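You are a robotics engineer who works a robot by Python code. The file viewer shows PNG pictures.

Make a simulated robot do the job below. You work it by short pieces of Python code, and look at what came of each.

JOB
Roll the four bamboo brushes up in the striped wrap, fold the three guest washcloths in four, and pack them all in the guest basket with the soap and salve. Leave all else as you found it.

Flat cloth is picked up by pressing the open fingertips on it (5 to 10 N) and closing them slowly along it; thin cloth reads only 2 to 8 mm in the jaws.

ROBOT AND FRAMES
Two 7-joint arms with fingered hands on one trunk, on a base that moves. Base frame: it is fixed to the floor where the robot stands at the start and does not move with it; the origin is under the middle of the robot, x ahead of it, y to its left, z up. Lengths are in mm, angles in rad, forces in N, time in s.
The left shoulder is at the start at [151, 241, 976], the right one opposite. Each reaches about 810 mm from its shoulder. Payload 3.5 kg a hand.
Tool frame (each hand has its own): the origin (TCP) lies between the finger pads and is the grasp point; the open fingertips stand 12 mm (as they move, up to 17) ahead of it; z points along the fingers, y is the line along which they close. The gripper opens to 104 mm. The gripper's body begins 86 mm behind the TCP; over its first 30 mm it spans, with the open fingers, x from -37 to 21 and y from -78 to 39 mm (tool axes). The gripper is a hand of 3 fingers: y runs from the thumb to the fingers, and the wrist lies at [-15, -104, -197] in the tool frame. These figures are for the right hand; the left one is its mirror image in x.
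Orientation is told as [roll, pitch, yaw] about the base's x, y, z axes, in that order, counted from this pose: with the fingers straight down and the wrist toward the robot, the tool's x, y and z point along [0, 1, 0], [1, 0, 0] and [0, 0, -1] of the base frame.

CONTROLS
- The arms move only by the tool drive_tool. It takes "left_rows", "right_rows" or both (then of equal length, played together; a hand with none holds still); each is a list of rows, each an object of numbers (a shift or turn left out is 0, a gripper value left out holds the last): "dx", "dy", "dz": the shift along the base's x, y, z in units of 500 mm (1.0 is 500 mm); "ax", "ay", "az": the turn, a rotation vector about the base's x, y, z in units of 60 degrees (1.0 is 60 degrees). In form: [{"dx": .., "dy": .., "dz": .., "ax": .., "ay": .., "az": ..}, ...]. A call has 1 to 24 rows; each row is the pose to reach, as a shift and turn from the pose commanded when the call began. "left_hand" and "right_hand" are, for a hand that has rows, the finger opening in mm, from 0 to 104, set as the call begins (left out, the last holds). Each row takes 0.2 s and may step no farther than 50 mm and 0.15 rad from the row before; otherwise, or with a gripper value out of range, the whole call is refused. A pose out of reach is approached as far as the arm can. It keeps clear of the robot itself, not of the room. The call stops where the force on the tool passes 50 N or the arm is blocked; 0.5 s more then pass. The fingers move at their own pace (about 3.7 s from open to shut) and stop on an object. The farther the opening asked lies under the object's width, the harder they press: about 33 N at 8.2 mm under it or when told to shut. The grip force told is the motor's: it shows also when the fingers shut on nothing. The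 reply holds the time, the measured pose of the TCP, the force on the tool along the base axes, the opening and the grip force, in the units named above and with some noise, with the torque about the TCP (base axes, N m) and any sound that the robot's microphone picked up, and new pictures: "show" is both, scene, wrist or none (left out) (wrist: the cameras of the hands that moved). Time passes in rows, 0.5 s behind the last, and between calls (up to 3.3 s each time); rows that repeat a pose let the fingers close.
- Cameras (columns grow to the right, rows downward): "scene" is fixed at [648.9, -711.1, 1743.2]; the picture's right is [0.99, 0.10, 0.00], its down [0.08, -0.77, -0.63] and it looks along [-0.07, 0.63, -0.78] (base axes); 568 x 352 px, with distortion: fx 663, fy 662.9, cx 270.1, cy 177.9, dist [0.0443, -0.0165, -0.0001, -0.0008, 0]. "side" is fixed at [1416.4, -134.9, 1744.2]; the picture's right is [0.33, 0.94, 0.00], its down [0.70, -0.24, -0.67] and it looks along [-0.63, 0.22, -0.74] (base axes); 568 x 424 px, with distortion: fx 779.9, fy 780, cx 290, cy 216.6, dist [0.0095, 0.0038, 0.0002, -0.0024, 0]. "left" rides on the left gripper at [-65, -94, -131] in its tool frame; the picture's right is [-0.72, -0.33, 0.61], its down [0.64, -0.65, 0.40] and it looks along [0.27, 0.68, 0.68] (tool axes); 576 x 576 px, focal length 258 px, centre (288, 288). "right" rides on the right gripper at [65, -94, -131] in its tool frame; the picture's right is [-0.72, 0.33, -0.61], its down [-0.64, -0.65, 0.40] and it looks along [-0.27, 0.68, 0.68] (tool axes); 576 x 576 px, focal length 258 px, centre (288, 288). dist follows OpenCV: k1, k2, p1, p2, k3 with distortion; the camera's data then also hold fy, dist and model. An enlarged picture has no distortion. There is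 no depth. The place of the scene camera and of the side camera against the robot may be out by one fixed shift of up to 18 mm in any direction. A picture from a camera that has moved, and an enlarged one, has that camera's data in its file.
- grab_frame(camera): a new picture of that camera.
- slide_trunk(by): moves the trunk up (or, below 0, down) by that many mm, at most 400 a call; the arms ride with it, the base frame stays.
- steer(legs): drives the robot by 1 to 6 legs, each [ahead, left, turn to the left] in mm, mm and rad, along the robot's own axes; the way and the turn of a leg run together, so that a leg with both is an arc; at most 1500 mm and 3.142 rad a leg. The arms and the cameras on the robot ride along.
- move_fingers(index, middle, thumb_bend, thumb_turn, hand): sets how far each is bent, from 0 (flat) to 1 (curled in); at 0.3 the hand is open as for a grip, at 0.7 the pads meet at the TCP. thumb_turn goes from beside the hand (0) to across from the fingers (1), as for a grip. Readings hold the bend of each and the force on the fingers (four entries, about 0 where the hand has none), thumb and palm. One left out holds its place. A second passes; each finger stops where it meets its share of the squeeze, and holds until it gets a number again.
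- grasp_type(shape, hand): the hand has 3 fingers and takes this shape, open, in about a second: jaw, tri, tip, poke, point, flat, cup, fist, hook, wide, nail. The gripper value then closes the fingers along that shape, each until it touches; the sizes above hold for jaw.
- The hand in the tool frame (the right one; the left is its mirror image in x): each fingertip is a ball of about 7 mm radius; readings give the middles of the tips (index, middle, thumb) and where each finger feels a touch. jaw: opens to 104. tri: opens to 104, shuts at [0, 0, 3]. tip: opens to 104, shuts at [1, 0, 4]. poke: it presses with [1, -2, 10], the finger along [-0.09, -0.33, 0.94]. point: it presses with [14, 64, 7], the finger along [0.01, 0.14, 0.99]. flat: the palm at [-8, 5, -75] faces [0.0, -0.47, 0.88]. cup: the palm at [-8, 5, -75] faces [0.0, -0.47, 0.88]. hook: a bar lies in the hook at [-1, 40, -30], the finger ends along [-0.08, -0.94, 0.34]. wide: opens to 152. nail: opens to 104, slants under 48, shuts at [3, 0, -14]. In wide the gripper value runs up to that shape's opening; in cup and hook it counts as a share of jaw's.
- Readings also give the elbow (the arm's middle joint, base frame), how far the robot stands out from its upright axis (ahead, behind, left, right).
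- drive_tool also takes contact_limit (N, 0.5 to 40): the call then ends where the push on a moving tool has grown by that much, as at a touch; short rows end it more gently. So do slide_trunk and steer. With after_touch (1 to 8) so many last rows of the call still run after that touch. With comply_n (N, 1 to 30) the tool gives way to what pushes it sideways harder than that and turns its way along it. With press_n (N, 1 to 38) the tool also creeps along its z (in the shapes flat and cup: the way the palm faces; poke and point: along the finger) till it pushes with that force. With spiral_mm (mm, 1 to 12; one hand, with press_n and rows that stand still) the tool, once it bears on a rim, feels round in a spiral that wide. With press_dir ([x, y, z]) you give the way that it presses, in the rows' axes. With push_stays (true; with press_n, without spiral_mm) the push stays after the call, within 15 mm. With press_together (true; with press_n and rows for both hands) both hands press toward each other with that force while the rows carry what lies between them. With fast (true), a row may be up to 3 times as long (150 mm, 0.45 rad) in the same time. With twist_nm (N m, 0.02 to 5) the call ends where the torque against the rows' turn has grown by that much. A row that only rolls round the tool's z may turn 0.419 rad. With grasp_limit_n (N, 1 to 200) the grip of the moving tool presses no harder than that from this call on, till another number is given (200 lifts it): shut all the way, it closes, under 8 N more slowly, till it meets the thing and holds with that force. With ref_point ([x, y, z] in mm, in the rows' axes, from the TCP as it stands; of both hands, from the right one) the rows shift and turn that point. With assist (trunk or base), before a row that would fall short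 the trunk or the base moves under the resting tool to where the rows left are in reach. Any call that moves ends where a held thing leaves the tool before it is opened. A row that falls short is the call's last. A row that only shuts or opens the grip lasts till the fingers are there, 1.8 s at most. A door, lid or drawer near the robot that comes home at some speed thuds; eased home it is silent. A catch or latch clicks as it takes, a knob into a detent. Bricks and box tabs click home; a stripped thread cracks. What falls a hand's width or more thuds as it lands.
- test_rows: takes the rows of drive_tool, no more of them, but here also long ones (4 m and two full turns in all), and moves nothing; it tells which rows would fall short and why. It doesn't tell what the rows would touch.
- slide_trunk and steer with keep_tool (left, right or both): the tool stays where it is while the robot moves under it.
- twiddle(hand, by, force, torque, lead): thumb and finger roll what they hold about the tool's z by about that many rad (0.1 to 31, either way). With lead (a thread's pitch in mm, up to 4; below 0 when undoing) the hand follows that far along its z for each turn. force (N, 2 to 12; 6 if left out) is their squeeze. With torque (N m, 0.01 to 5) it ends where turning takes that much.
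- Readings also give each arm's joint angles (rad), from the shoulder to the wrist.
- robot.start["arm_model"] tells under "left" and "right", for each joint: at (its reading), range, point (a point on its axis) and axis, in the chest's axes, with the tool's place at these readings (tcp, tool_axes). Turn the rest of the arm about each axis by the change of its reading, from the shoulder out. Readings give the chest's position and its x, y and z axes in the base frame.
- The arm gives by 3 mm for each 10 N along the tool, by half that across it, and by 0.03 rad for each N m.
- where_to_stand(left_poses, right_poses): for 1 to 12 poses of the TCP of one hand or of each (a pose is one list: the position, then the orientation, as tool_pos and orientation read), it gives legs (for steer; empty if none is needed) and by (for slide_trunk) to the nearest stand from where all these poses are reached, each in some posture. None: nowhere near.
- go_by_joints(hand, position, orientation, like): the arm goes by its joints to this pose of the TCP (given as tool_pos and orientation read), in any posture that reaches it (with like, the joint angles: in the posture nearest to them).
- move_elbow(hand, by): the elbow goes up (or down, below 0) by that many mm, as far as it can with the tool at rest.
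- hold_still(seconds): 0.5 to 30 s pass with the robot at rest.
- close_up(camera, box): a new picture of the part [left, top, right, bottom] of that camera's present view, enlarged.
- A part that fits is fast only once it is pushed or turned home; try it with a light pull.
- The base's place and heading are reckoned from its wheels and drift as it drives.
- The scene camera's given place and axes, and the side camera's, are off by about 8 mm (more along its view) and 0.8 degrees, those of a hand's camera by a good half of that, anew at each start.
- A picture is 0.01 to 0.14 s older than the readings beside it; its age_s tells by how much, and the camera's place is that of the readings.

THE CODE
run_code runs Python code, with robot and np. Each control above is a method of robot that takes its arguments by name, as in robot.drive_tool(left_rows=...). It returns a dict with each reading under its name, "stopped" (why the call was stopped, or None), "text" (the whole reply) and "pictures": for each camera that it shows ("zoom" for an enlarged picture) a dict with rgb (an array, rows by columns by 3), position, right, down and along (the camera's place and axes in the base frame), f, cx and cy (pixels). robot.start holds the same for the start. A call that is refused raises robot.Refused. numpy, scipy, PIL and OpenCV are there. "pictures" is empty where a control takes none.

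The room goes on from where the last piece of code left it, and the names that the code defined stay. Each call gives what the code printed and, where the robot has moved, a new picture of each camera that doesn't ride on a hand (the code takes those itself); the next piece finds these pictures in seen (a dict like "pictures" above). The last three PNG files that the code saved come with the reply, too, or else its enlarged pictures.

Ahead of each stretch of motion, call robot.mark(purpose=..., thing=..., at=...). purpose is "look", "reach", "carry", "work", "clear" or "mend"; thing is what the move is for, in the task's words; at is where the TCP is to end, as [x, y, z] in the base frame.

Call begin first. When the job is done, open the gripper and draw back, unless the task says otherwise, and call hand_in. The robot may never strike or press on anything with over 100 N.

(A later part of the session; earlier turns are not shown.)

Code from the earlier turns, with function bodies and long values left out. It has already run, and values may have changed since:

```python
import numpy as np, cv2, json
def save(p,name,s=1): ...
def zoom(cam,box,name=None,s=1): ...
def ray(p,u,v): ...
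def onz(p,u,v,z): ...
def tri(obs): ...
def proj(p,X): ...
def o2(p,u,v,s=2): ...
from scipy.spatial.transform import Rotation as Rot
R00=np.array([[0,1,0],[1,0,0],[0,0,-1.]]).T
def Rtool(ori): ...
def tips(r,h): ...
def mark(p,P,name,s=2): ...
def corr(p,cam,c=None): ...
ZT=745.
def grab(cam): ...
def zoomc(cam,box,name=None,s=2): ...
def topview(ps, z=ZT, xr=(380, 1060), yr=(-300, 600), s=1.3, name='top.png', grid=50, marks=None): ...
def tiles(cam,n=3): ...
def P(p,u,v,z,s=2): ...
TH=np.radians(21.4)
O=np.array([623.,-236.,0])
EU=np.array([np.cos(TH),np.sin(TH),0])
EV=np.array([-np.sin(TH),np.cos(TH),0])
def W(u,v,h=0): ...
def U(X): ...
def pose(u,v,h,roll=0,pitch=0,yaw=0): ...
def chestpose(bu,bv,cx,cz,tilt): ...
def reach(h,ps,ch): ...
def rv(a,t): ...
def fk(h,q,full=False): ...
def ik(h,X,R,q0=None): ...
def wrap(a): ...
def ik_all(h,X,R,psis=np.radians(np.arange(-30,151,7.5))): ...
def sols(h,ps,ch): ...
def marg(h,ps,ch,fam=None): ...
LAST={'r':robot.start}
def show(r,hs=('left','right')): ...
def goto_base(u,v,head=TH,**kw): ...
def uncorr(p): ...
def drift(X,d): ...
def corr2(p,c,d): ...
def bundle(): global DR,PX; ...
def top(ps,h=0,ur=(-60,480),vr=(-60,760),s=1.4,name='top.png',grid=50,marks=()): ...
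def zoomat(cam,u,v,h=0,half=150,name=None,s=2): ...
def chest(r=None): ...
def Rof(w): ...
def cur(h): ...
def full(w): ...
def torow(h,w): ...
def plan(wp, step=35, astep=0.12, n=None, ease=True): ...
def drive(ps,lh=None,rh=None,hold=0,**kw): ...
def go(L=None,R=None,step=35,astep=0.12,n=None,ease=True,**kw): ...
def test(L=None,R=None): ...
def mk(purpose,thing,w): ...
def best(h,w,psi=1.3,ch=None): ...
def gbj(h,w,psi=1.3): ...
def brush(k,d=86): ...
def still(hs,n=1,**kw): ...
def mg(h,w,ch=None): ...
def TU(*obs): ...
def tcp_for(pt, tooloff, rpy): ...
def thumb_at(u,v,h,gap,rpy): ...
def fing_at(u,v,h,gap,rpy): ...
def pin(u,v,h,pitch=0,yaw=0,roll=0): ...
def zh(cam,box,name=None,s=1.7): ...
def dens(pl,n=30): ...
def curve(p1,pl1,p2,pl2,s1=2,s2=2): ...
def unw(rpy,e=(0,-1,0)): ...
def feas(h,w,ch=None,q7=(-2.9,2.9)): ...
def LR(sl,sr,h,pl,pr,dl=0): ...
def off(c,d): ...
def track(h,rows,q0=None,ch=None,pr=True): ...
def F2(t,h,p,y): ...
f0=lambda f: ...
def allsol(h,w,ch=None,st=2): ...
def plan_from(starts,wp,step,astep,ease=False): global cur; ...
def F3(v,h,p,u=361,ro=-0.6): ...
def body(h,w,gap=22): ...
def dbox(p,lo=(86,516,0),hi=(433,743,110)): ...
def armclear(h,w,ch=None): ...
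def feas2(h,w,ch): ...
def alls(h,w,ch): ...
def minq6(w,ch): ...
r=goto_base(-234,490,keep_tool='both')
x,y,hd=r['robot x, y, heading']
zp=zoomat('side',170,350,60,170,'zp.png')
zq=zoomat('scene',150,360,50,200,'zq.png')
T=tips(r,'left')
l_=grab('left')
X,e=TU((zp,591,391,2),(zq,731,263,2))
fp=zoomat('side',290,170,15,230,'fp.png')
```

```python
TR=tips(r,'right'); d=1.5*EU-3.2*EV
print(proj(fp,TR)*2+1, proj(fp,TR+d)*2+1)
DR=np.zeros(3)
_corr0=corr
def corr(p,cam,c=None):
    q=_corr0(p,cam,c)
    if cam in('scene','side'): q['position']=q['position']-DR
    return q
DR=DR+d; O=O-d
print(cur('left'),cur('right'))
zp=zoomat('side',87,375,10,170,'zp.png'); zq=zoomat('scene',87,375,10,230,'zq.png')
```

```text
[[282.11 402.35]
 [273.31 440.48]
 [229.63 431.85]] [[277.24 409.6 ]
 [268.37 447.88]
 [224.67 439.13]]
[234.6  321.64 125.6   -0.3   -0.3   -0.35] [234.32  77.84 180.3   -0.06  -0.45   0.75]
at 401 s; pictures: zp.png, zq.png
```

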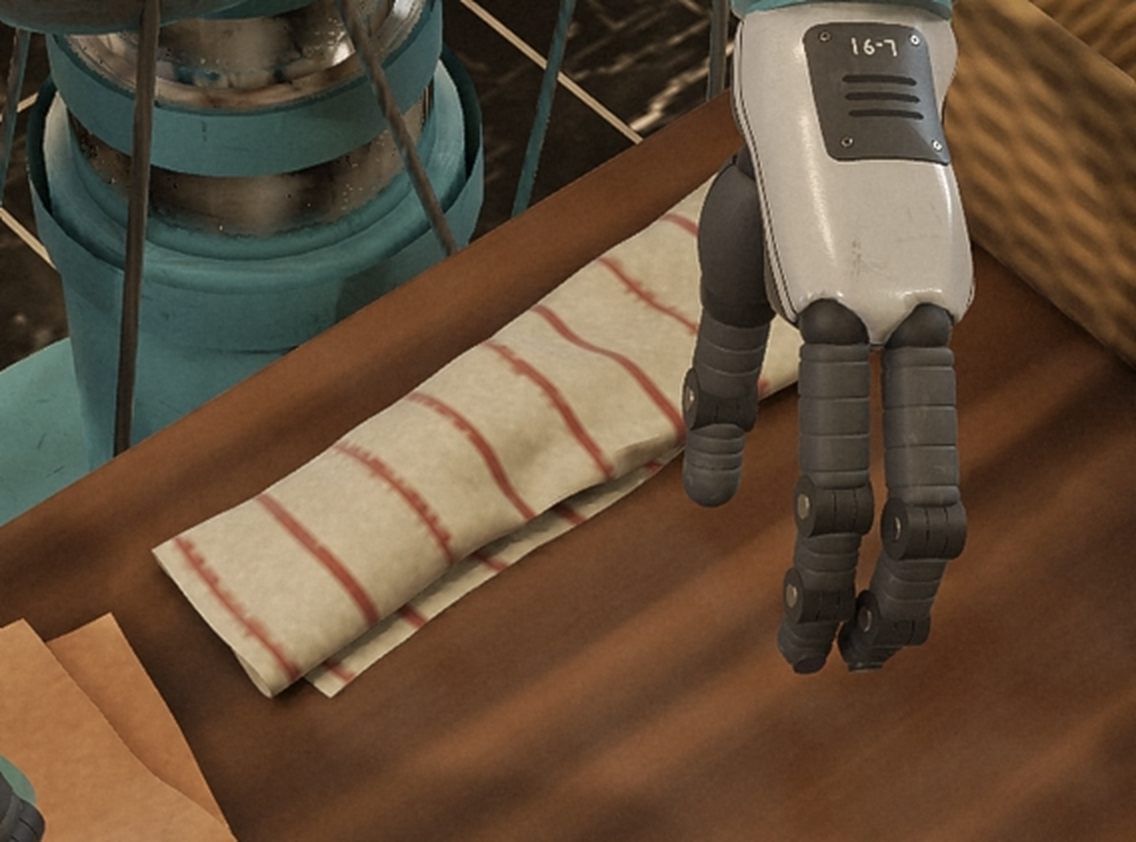

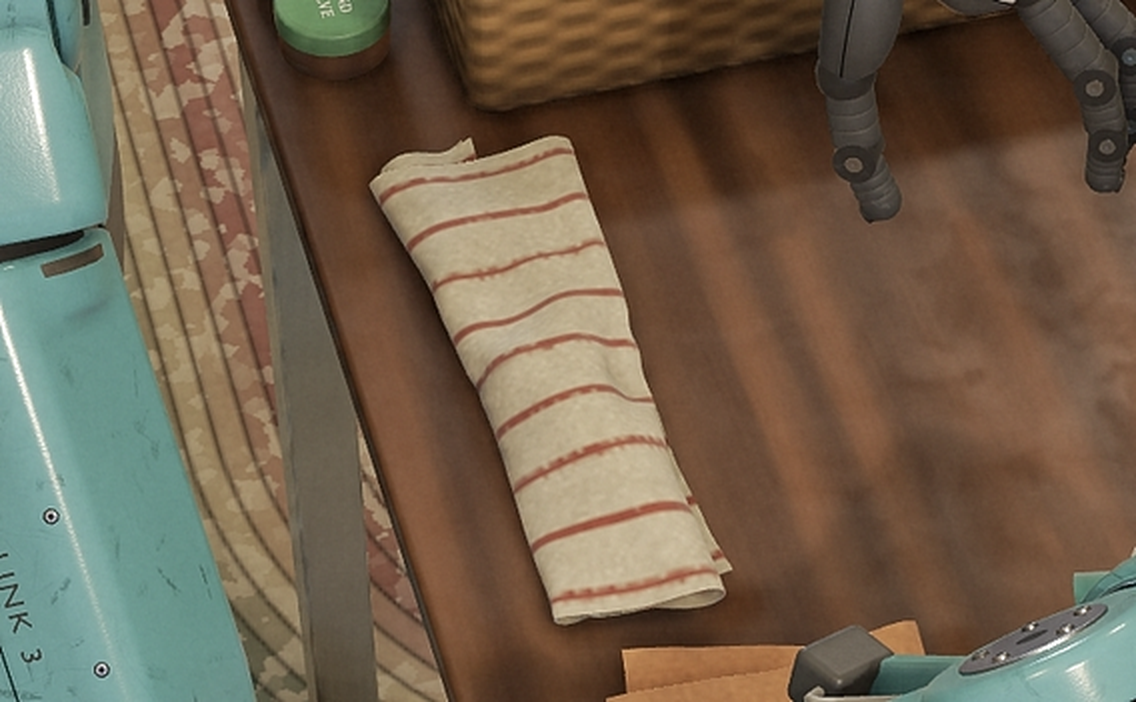

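```python
for px in [(372,183),(432,290),(478,390),(515,490),(553,615)]: print('near',U(P(zq,*px,ZT+9,2)).round())
for px in [(270,697),(380,625),(460,558),(530,518),(610,478),(680,432)]: print('far',U(P(zp,*px,ZT+9,2)).round())
for px in [(331,697),(420,630),(500,570),(585,522),(660,468)]: print('tail',U(P(zp,*px,ZT+2,2)).round())
print(U(P(zq,568,138,ZT+12,2)).round(),U(P(zq,470,140,ZT+3,2)).round())
yw=0.02
g1=(86,368,13.5,0,0.1,yw)
Lw=[(150,350,110,-0.1,-0.05,-0.12),(92,367,62,0,0.1,yw),g1]
ps=plan({'left':Lw},[26,22,14],0.1); t=track('left',ps['left'][::2]); print(armclear('left',g1)[::2])
Lc=[(100,372,90,0,0.1,-0.05),(170,440,180,0,0.15,-0.5),(265,590,205,0,0.25,-1.25),(288,660,150,0,0.3,-1.57),(290,668,80,0,0.3,-1.57),(290,705,36,0,0.35,-1.57)]
p2=plan_from({'left':g1},{'left':Lc},35,0.14); print(); _=track('left',p2['left'][::2],q0=t[-1][3])
```

```text
near [ 31. 493.   9.]
near [ 41. 426.   9.]
near [ 45. 368.   9.]
near [ 46. 314.   9.]
near [ 44. 251.   9.]
far [111. 242.   9.]
far [110. 283.   9.]
far [106. 317.   9.]
far [107. 343.   9.]
far [110. 371.   9.]
far [110. 399.   9.]
tail [118. 259.   2.]
tail [115. 294.   2.]
tail [112. 327.   2.]
tail [114. 358.   2.]
tail [112. 389.   2.]
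[118. 493.  12.] [ 79. 513.   3.]
(98, np.float64(0.44), np.float64(0.11), array([ 1.56,  0.04, -1.79,  1.86,  0.37, -1.25,  1.84]))
(98, np.float64(0.36), np.float64(0.22), array([ 1.58, -0.04, -1.77,  1.89,  0.51, -1.47,  1.89]))
(98, np.float64(0.28), np.float64(0.16), array([ 1.58, -0.12, -1.77,  1.9 ,  0.66, -1.63,  1.97]))
(98, np.float64(0.21), np.float64(0.13), array([ 1.55, -0.19, -1.8 ,  1.88,  0.8 , -1.73,  2.09]))
(98, np.float64(0.18), np.float64(0.07), array([ 1.51, -0.22, -1.86,  1.85,  0.82, -1.73,  2.15]))
(98, np.float64(0.17), np.float64(0.05), array([ 1.46, -0.23, -1.92,  1.82,  0.77, -1.69,  2.17]))
(98, np.float64(0.17), np.float64(0.04), array([ 1.43, -0.24, -1.96,  1.79,  0.73, -1.66,  2.17]))
[(-7, 0.03, 171), (7, 0.13, 151), (22, 0.13, 130), (38, 0.08, 100), (53, 0.08, 72), (68, 0.13, 89), (82, 0.22, 125), (98, 0.17, 147), (112, 0.08, 167)]

(98, np.float64(0.18), np.float64(0.08), array([ 1.49, -0.22, -1.88,  1.85,  0.79, -1.71,  2.15]))
(98, np.float64(0.26), np.float64(0.14), array([ 1.6 , -0.14, -1.75,  1.95,  0.88, -1.73,  2.01]))
(98, np.float64(0.41), np.float64(0.34), array([ 1.7 ,  0.07, -1.62,  2.05,  0.98, -1.6 ,  1.66]))
(98, np.float64(0.46), np.float64(0.43), array([ 1.77,  0.3 , -1.58,  2.05,  1.12, -1.39,  1.24]))
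(90, np.float64(0.54), np.float64(0.54), array([ 1.71,  0.48, -1.46,  1.98,  1.28, -1.31,  0.7 ]))
(82, np.float64(0.66), np.float64(0.55), array([ 1.64,  0.58, -1.34,  1.83,  1.46, -1.34,  0.14]))
(82, np.float64(0.64), np.float64(0.48), array([ 1.66,  0.65, -1.37,  1.69,  1.64, -1.37, -0.34]))
(82, np.float64(0.63), np.float64(0.39), array([ 1.59,  0.7 , -1.39,  1.57,  1.67, -1.38, -0.73]))
(82, np.float64(0.72), np.float64(0.13), array([ 1.45,  0.69, -1.4 ,  1.52,  1.59, -1.29, -0.8 ]))
(82, np.float64(0.76), np.float64(0.1), array([ 1.35,  0.71, -1.39,  1.45,  1.51, -1.25, -0.9 ]))
at 401 s; pictures: none, as the robot has not moved
```

```python
g1=(79,368,13,0,0.0,0.02)
Lw=[(145,350,108,-0.1,-0.1,-0.12),(84,367,58,0,0.0,0.02),(79,368,24,0,0,0.02)]
print(feas2('left',g1,chest()))
mk('reach','the brushes rolled in the striped wrap',g1)
r=go(L=Lw,step=[26,22,14],astep=0.1,lh=80)
r=go(L=[g1],n=3,contact_limit=5)
zp=zoomat('side',80,368,20,120,'zp.png'); zq=zoomat('scene',80,368,20,150,'zq.png')
```

```text
0.19
t 402.5 stopped: None 
  left uvh [107.2 361.1  86.3] rpy [-0.04 -0.04 -0.03] F [0.1 0.5 0. ] gap 80.0 grip 0.1 q [ 1.27 -0.17 -1.69  1.92  0.44 -1.95  1.89] elb [109. 641. 253.]
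   ["left hand out of reach, approached as far as the arm can: row 7 (row 7: the arm would meet the robot's body; short by 6.0 mm and 0.017 rad)", "left joints allow a turn about the tool's z of: [0.0, -0.698]"]
t 403.2 stopped: None 
  left uvh [107.3 361.1  84.9] rpy [-0.04 -0.04 -0.03] F [-0.   0.2  0.3] gap 80.0 grip 0.1 q [ 1.26 -0.17 -1.69  1.91  0.44 -1.95  1.89] elb [109. 641. 253.]
   ["left hand out of reach, approached as far as the arm can: row 1 (row 1: the arm would meet the robot's body; short by 23.0 mm and 0.017 rad)", "left joints allow a turn about the tool's z of: [0.0, -0.698]"]
at 403 s; pictures: scene, side, zp.png, zq.png
```

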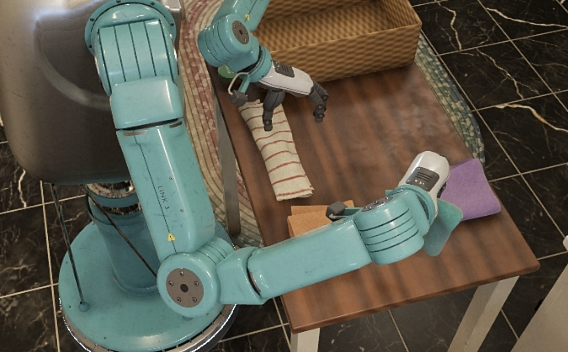

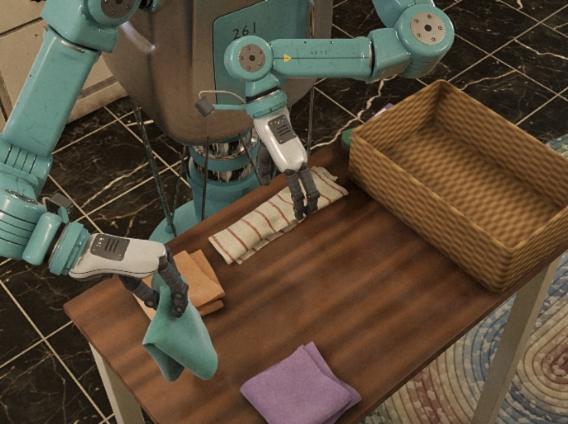

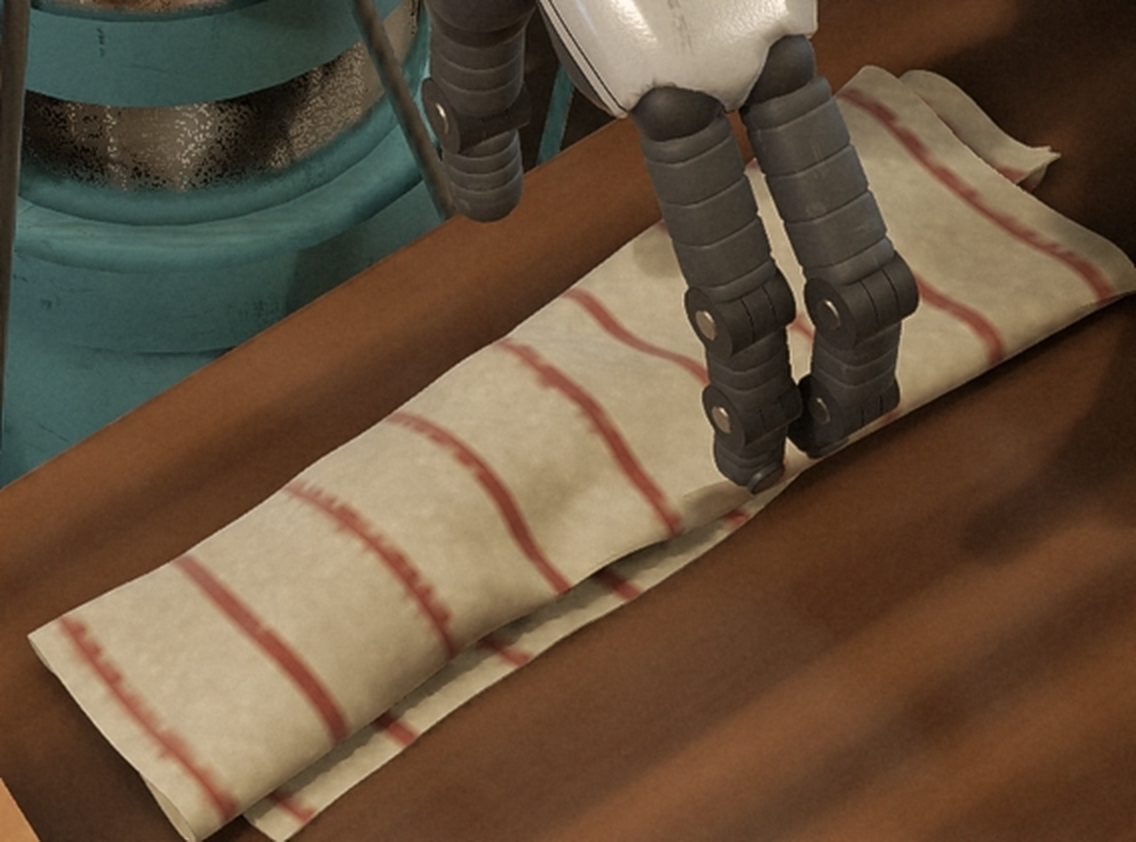

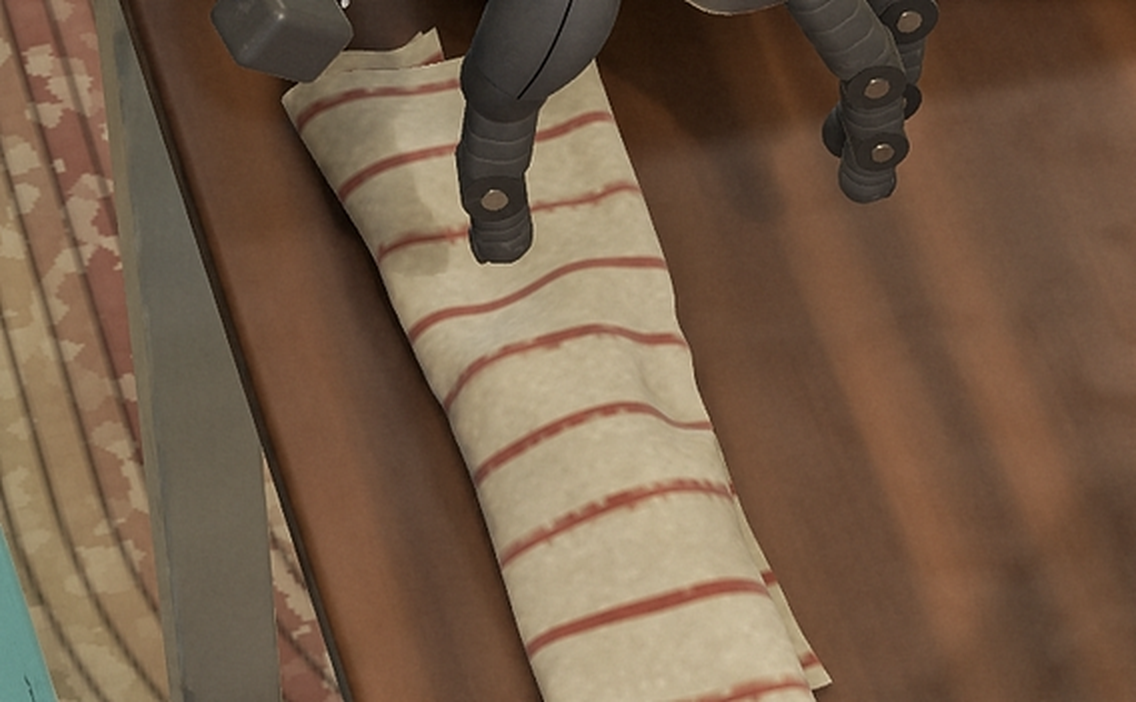

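```python
for o_ in [(0,0.15,0.02),(0,0.25,0.02),(0,0.35,0.02),(-0.3,0.15,0.02),(-0.3,0,0.02),(0,0.1,-0.35),(0,0,0.02)]:
    print(o_); test(L=[(95,364,70,*o_),(82,368,40,*o_),(79,368,15,*o_)])
def basepose(w): return [float(a) for a in W(*w[:3])]+[float(a) for a in Rot.from_matrix(Rof(w)@R00.T).as_euler('xyz')]
print(robot.where_to_stand(left_poses=[basepose(full(g1)),basepose(full((79,368,80,0,0,0.02)))])['text'])
```

```text
(0, 0.15, 0.02)
every row is in reach
left fingertips at the last pose, as now bent (base frame): [[604.0, 150.0, 749.0], [598.0, 166.0, 749.0], [515.0, 119.0, 764.0]]
(0, 0.25, 0.02)
every row is in reach
left fingertips at the last pose, as now bent (base frame): [[603.0, 149.0, 744.0], [597.0, 165.0, 744.0], [516.0, 120.0, 769.0]]
(0, 0.35, 0.02)
every row is in reach
left fingertips at the last pose, as now bent (base frame): [[601.0, 149.0, 740.0], [595.0, 164.0, 740.0], [517.0, 120.0, 774.0]]
(-0.3, 0.15, 0.02)
left hand would fall short: row 2 (row 2: the arm would meet the robot's body; short by 8.0 mm and 0.0 rad; another posture of the arm reaches the last pose; with assist the robot looks for a place from which the rows are in reach)
left fingertips at the last pose, as now bent (base frame): [[605.0, 149.0, 751.0], [598.0, 164.0, 746.0], [516.0, 119.0, 765.0]]
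(-0.3, 0, 0.02)
left hand would fall short: row 1, 2, 3 (row 1: the arm would meet the robot's body; short by 20.0 mm and 0.279 rad; the last pose is in reach with the trunk moved by 50.0 mm; with assist the robot looks for a place from which the rows are in reach)
left fingertips at the last pose, as now bent (base frame): [[606.0, 149.0, 758.0], [600.0, 164.0, 753.0], [516.0, 119.0, 757.0]]
(0, 0.1, -0.35)
every row is in reach
left fingertips at the last pose, as now bent (base frame): [[606.0, 133.0, 751.0], [606.0, 150.0, 751.0], [512.0, 137.0, 762.0]]
(0, 0, 0.02)
left hand would fall short: row 1, 2, 3 (row 1: the arm would meet the robot's body; short by 20.0 mm and 0.07 rad; the last pose is in reach with the trunk moved by 50.0 mm; with assist the robot looks for a place from which the rows are in reach)
left fingertips at the last pose, as now bent (base frame): [[605.0, 150.0, 756.0], [599.0, 166.0, 756.0], [515.0, 119.0, 757.0]]
legs: []
by: 100.0
at 403 s; pictures: scene, side
```

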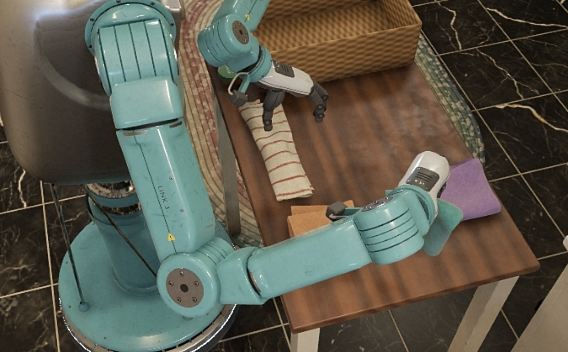

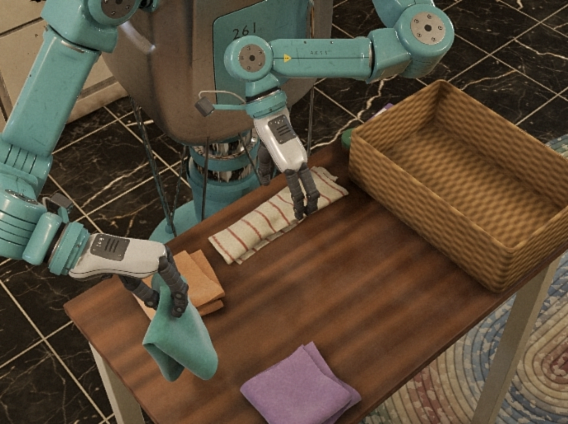

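```python
def tst(h,rows):
    t=robot.test_rows(**{h+'_rows':[torow(h,full(w)) for w in rows]})['text'].split('\n')[0]; return t[:200]
for o_ in [(0,0.1,0.0),(0,0.06,0.0),(0.1,0.06,0.0),(0.15,0.03,0),(0,0.06,-0.15),(0.1,0.03,-0.15),(0.1,0.0,-0.2),(0.2,0.0,-0.1),(0,0.03,-0.25)]:
    print(o_,tst('left',[(100,364,70,0,0.1,0),(84,368,40,*o_),(79,368,15,*o_),(82,368,30,*o_),(100,375,70,0,0.15,-0.1)]))
```

```text
(0, 0.1, 0.0) every row is in reach
(0, 0.06, 0.0) every row is in reach
(0.1, 0.06, 0.0) every row is in reach
(0.15, 0.03, 0) every row is in reach
(0, 0.06, -0.15) left hand would fall short: row 2, 3, 4 (row 2: the arm would meet the robot's body; short by 3.0 mm and 0.017 rad; another posture of the arm reaches the last pose; with assist the robot looks for a 
(0.1, 0.03, -0.15) left hand would fall short: row 2, 3, 4 (row 2: the arm would meet the robot's body; short by 3.0 mm and 0.017 rad; another posture of the arm reaches the last pose; with assist the robot looks for a 
(0.1, 0.0, -0.2) left hand would fall short: row 2, 3, 4 (row 2: the arm would meet the robot's body; short by 11.0 mm and 0.07 rad; another posture of the arm reaches the last pose; with assist the robot looks for a 
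(0.2, 0.0, -0.1) every row is in reach
(0, 0.03, -0.25) left hand would fall short: row 2, 3, 4 (row 2: the arm would meet the robot's body; short by 11.0 mm and 0.087 rad; another posture of the arm reaches the last pose; with assist the robot looks for a
at 403 s; pictures: scene, side
```

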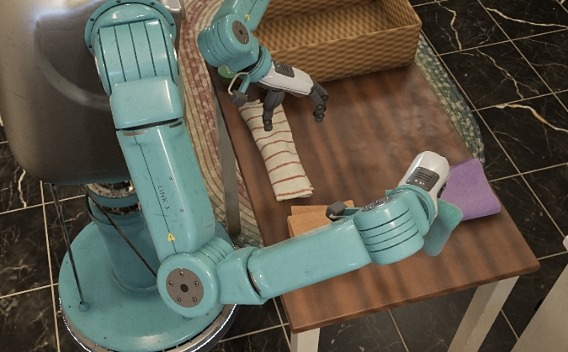

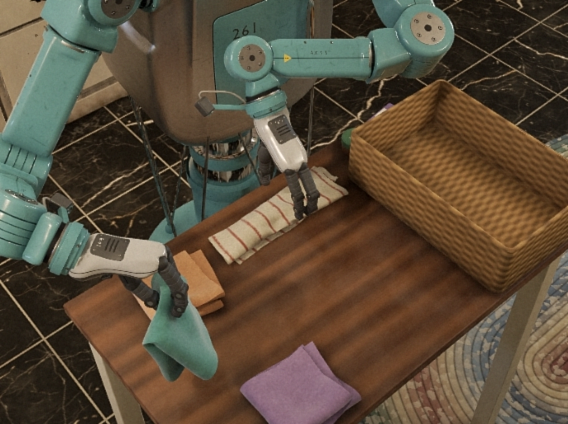

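```python
og=(0.05,0.07,0.0)
Lw=[(95,364,68,0.02,0.1,0),(81,368,38,0.05,0.09,0),(79,368,16,*og)]
ps=plan({'left':Lw},[14,14,9],0.07); s=tst('left',ps['left']); print(len(ps['left']),s)
if s.startswith('every'):
    r=drive(ps)
    zp=zoomat('side',80,368,20,120,'zp.png'); zq=zoomat('scene',80,368,20,150,'zq.png')
```

```text
8 every row is in reach
t 405.2 stopped: None 
  left uvh [ 78.5 368.1  15.8] rpy [0.05 0.08 0.  ] F [0.3 0.3 1.3] gap 80.0 grip 0.0 q [ 1.02 -0.18 -1.69  1.77  0.32 -1.94  1.77] elb [ 68. 640. 196.]
   ["left joints allow a turn about the tool's z of: [3.316, -0.524]"]
at 406 s; pictures: scene, side, zp.png, zq.png
```

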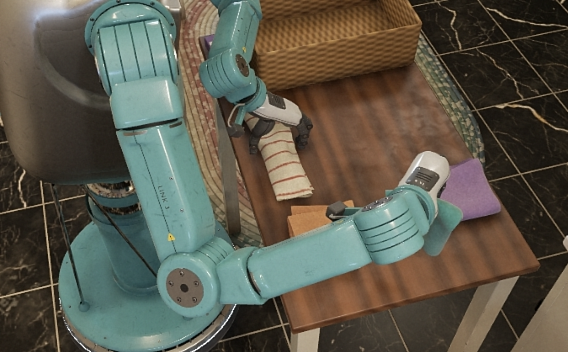

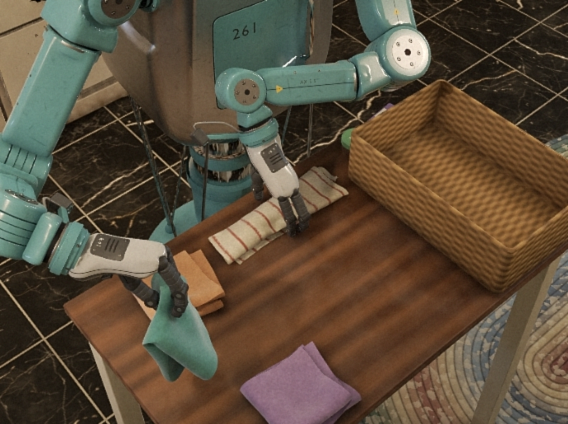

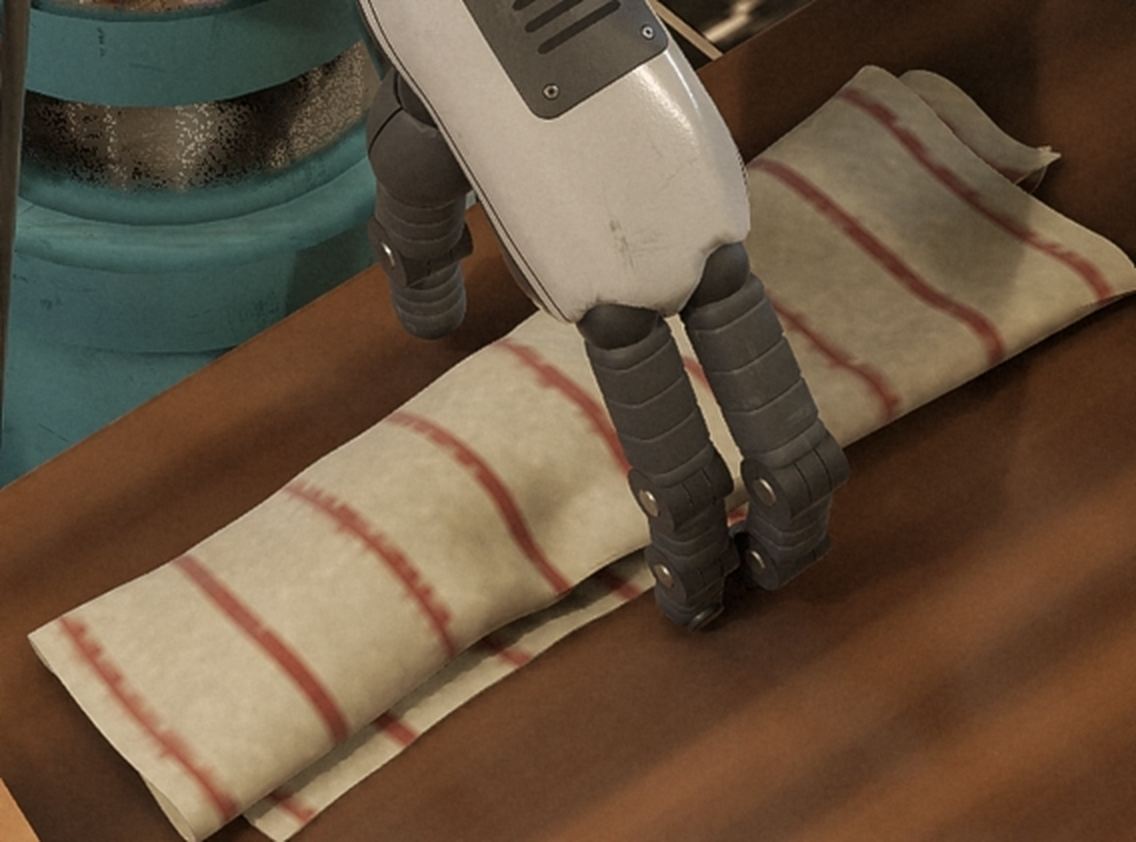

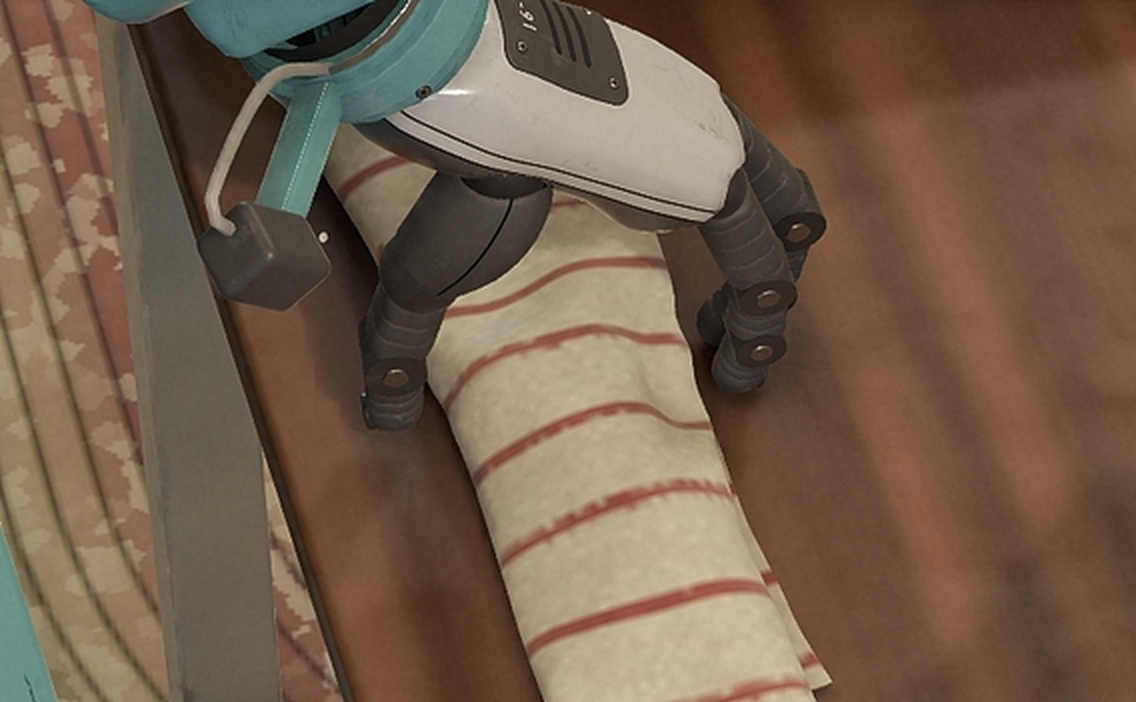

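```python
rows=[(79,368,15.6-2.4*min(1,i/12),0.05,0.075,0) for i in range(1,17)]
r=drive({'left':rows},lh=0,grasp_limit_n=8)
print(r['left_fingertips'],r['left_finger forces'])
zp=zoomat('side',80,368,20,150,'zp.png'); zq=zoomat('scene',80,368,20,200,'zq.png')
l_=grab('left'); save(l_,'l.png',1.6)
```

```text
t 409.6 stopped: None 
  left uvh [ 79.2 367.7  13.7] rpy [ 0.05  0.07 -0.01] F [-0.   0.4  2. ] gap 17.3 grip 8.0 q [ 0.99 -0.17 -1.67  1.77  0.27 -1.94  1.73] elb [ 61. 643. 188.]
   ["left joints allow a turn about the tool's z of: [3.316, -0.524]"]
[[-5.3, 4.6, 2.9], [11.3, 1.1, 3.2], [0.1, -28.0, 3.5]] [0.1, 0.1, 0.0, 0.0, 0.1, 0.0]
at 411 s; pictures: scene, side, zp.png, zq.png, l.png
```

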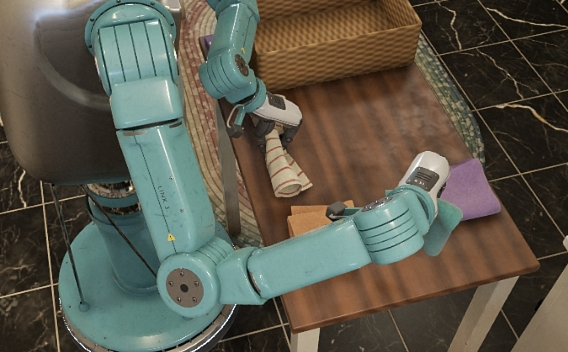

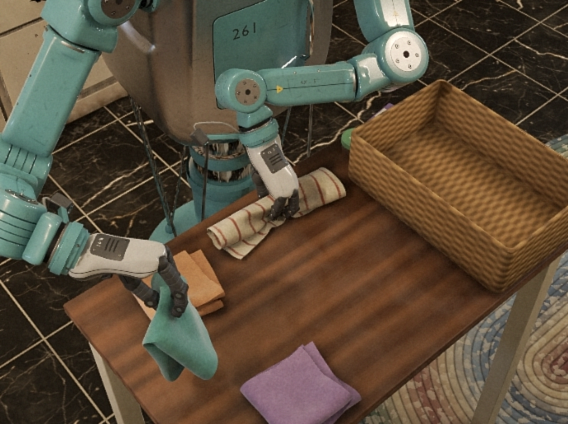

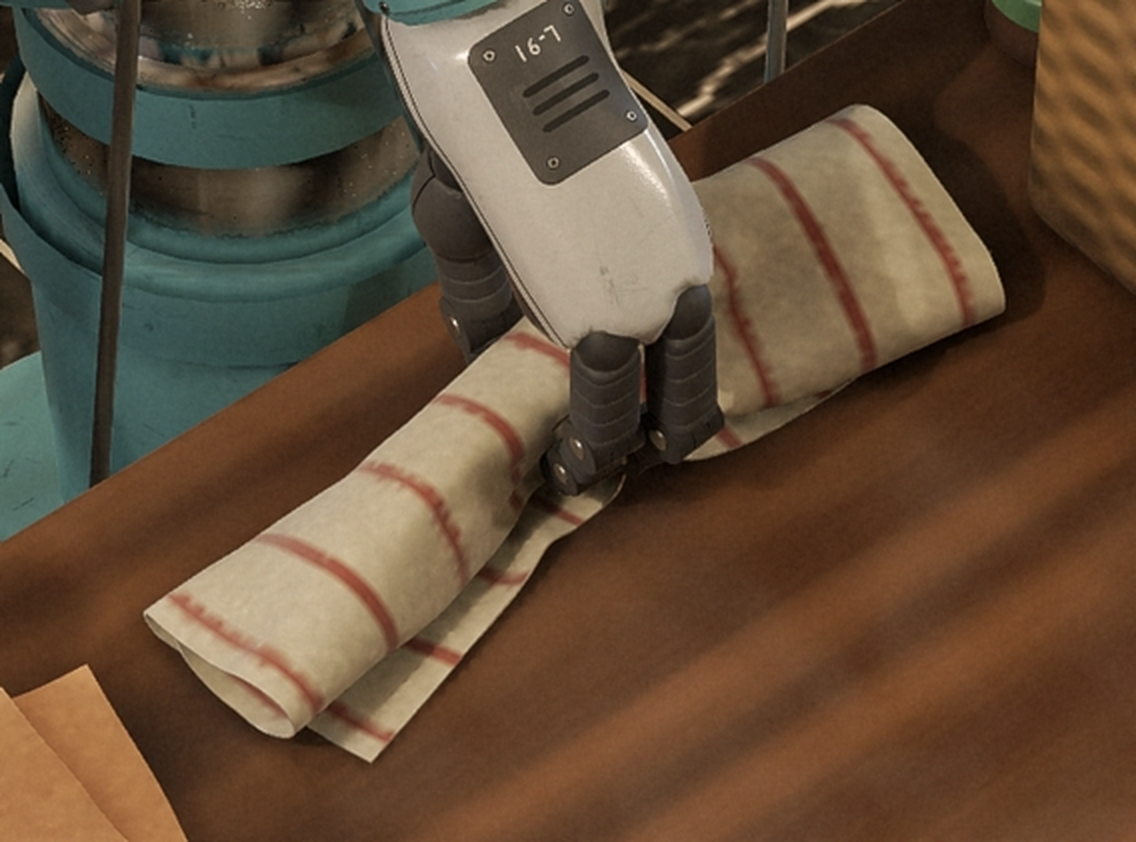

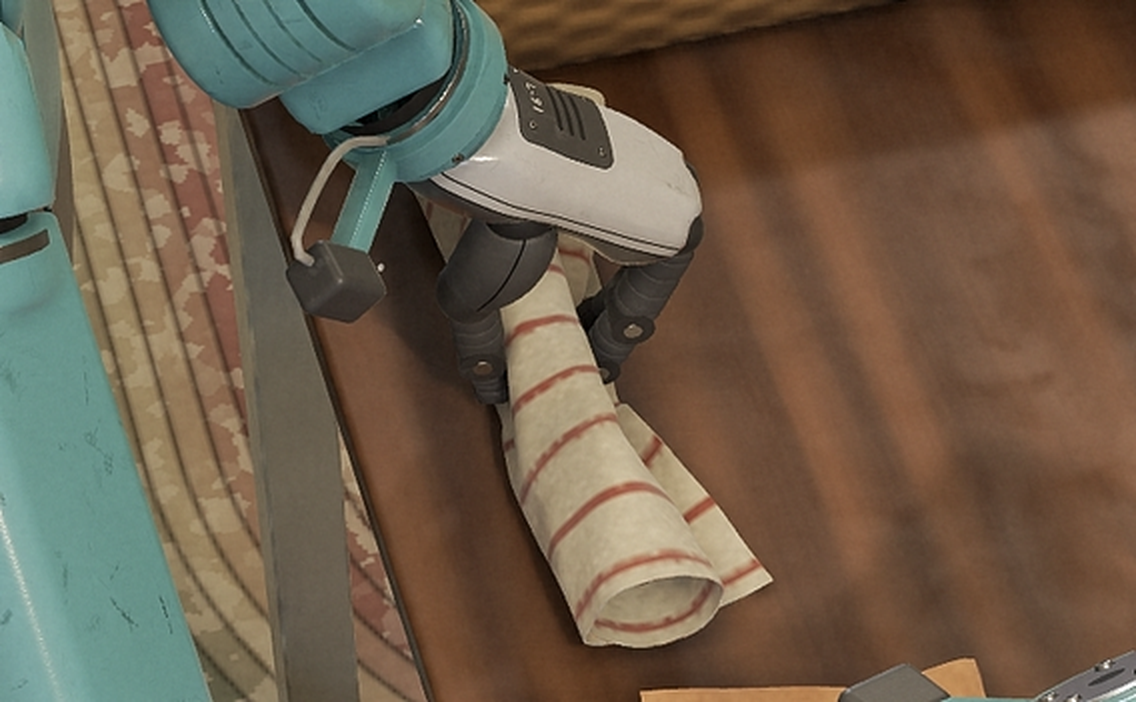

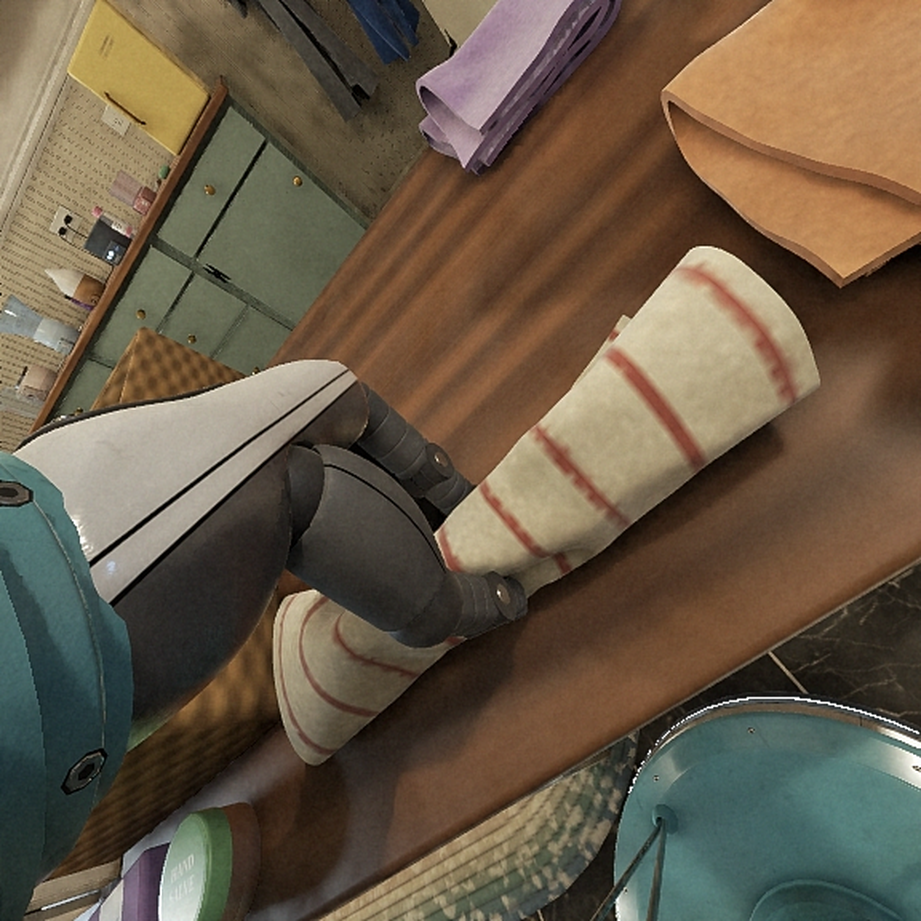

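```python
Lw=[(84,368,40,0.05,0.09,0),(110,368,85,0.05,0.13,-0.03),(150,372,130,0.05,0.15,-0.12)]
ps=plan({'left':Lw},[10,15,18],0.07); s=tst('left',ps['left']); print(len(ps['left']),s)
if s.startswith('every'):
    mk('carry','the brushes rolled in the striped wrap',(290,705,30))
    r=drive(ps)
    zp=zoomat('side',140,372,100,170,'zp.png'); zq=zoomat('scene',140,372,100,200,'zq.png')
    l_=grab('left'); save(l_,'l.png',1.6); r_=grab('right')
```

```text
11 every row is in reach
t 413.6 stopped: None 
  left uvh [149.8 372.1 130.1] rpy [ 0.05  0.15 -0.12] F [ 0.4 -0.5 -0.4] gap 3.5 grip 8.1 q [ 1.52 -0.12 -1.57  1.8   0.86 -1.79  1.69] elb [140. 658. 324.]
   ["left joints allow a turn about the tool's z of: [2.793, -0.873]"]
at 416 s; pictures: scene, side, zp.png, zq.png, l.png
```

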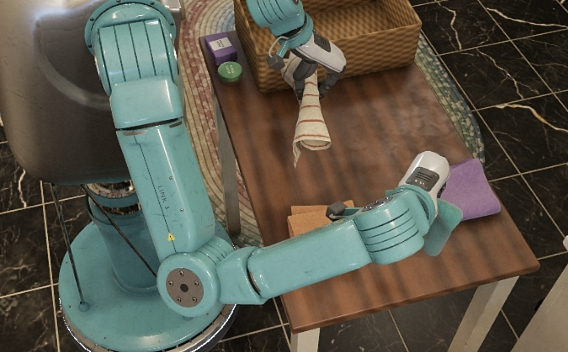

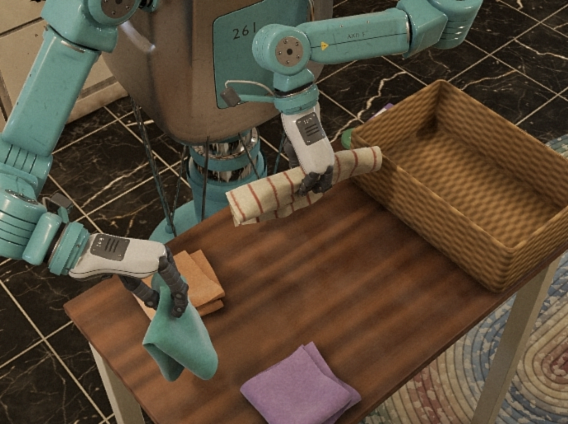

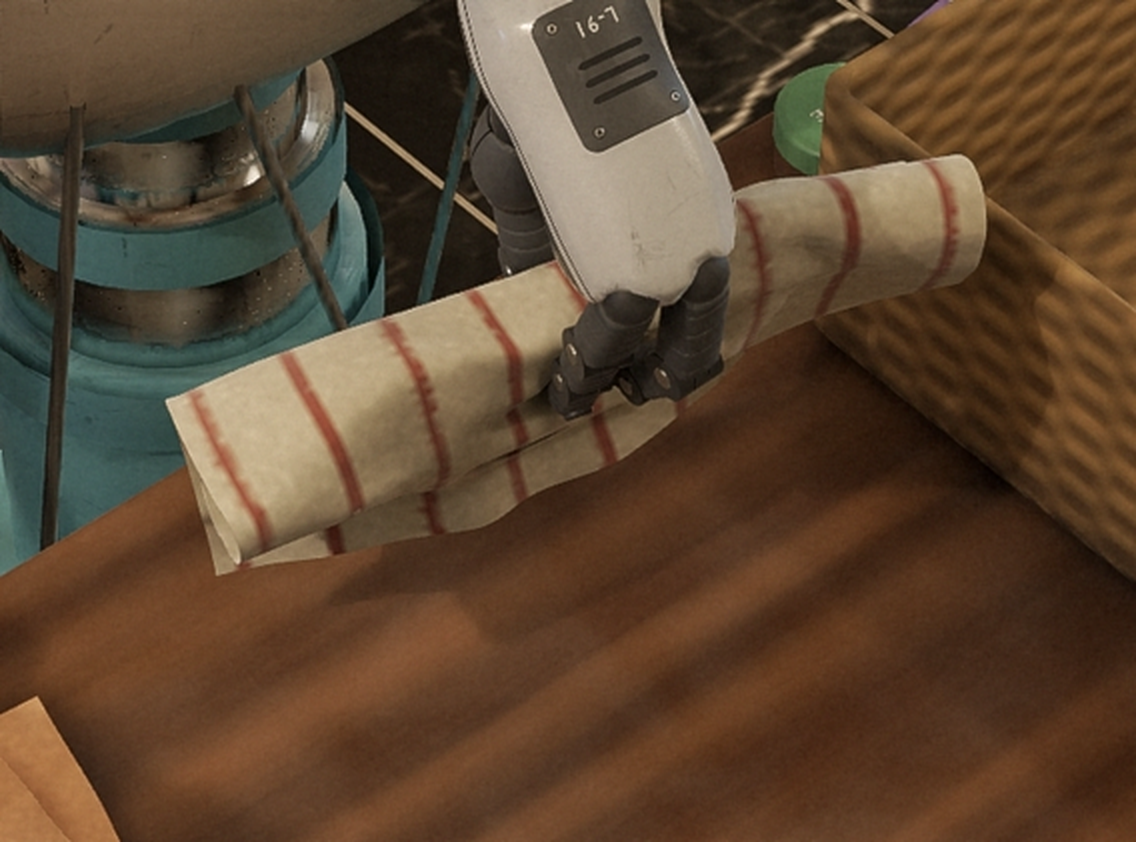

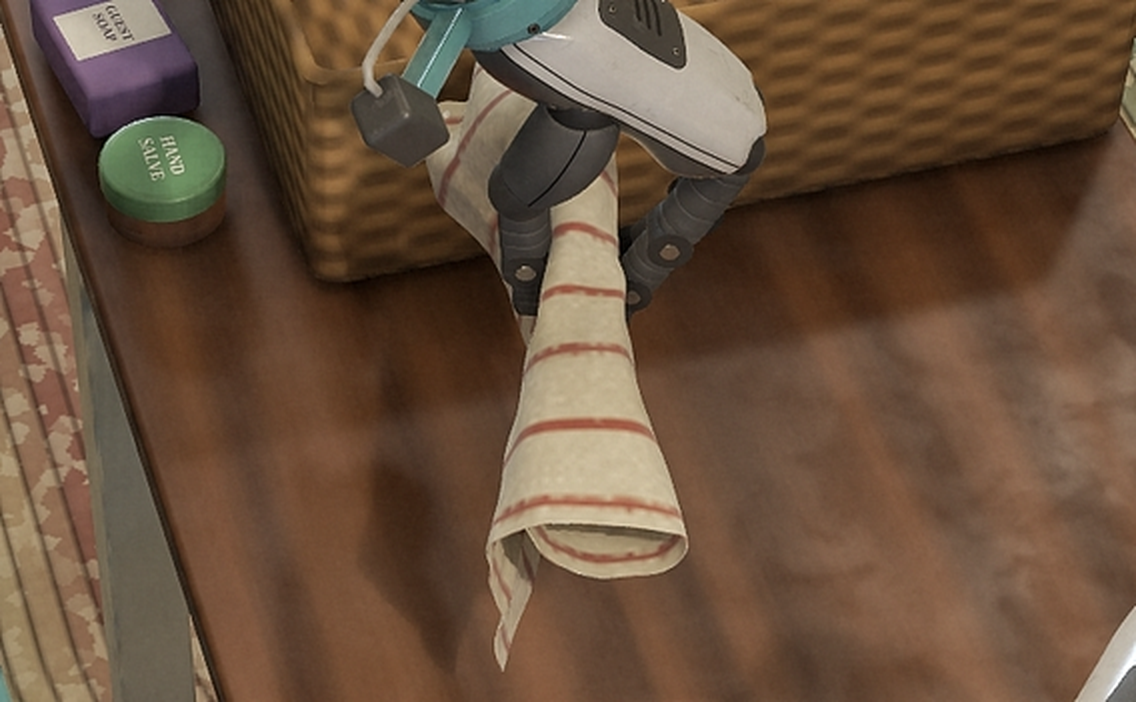

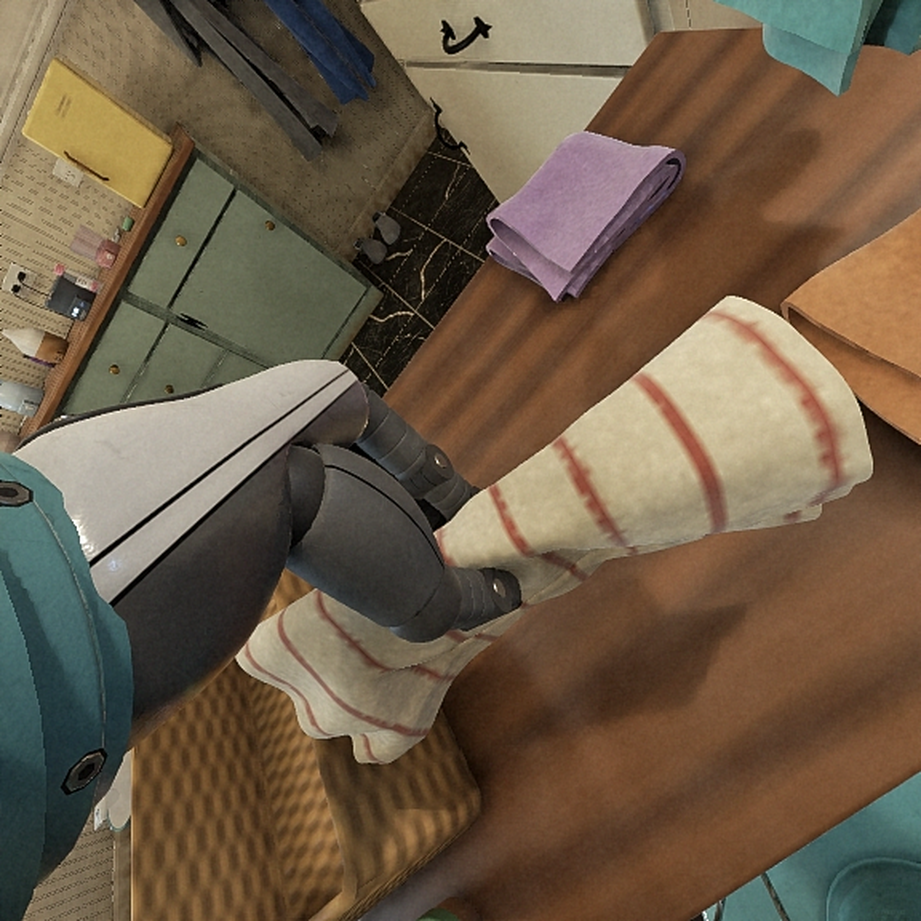

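```python
zp=zoomat('side',140,372,100,170,'zp.png'); zq=zoomat('scene',140,372,100,200,'zq.png')
r_=grab('right'); c=proj(r_,W(140,372,110))[0]; print(c)
zr=zh('right',[max(c[0]-100,0),max(c[1]-100,0),max(c[0]-100,0)+200,max(c[1]-100,0)+200],'zr.png')
print(LAST['r']['left_fingertips'])
```

```text
[10.97 91.18]
[[-6.2, 1.0, 4.3], [11.1, -2.2, 3.3], [0.9, -23.7, 3.2]]
at 421 s; pictures: zp.png, zq.png, zr.png
```

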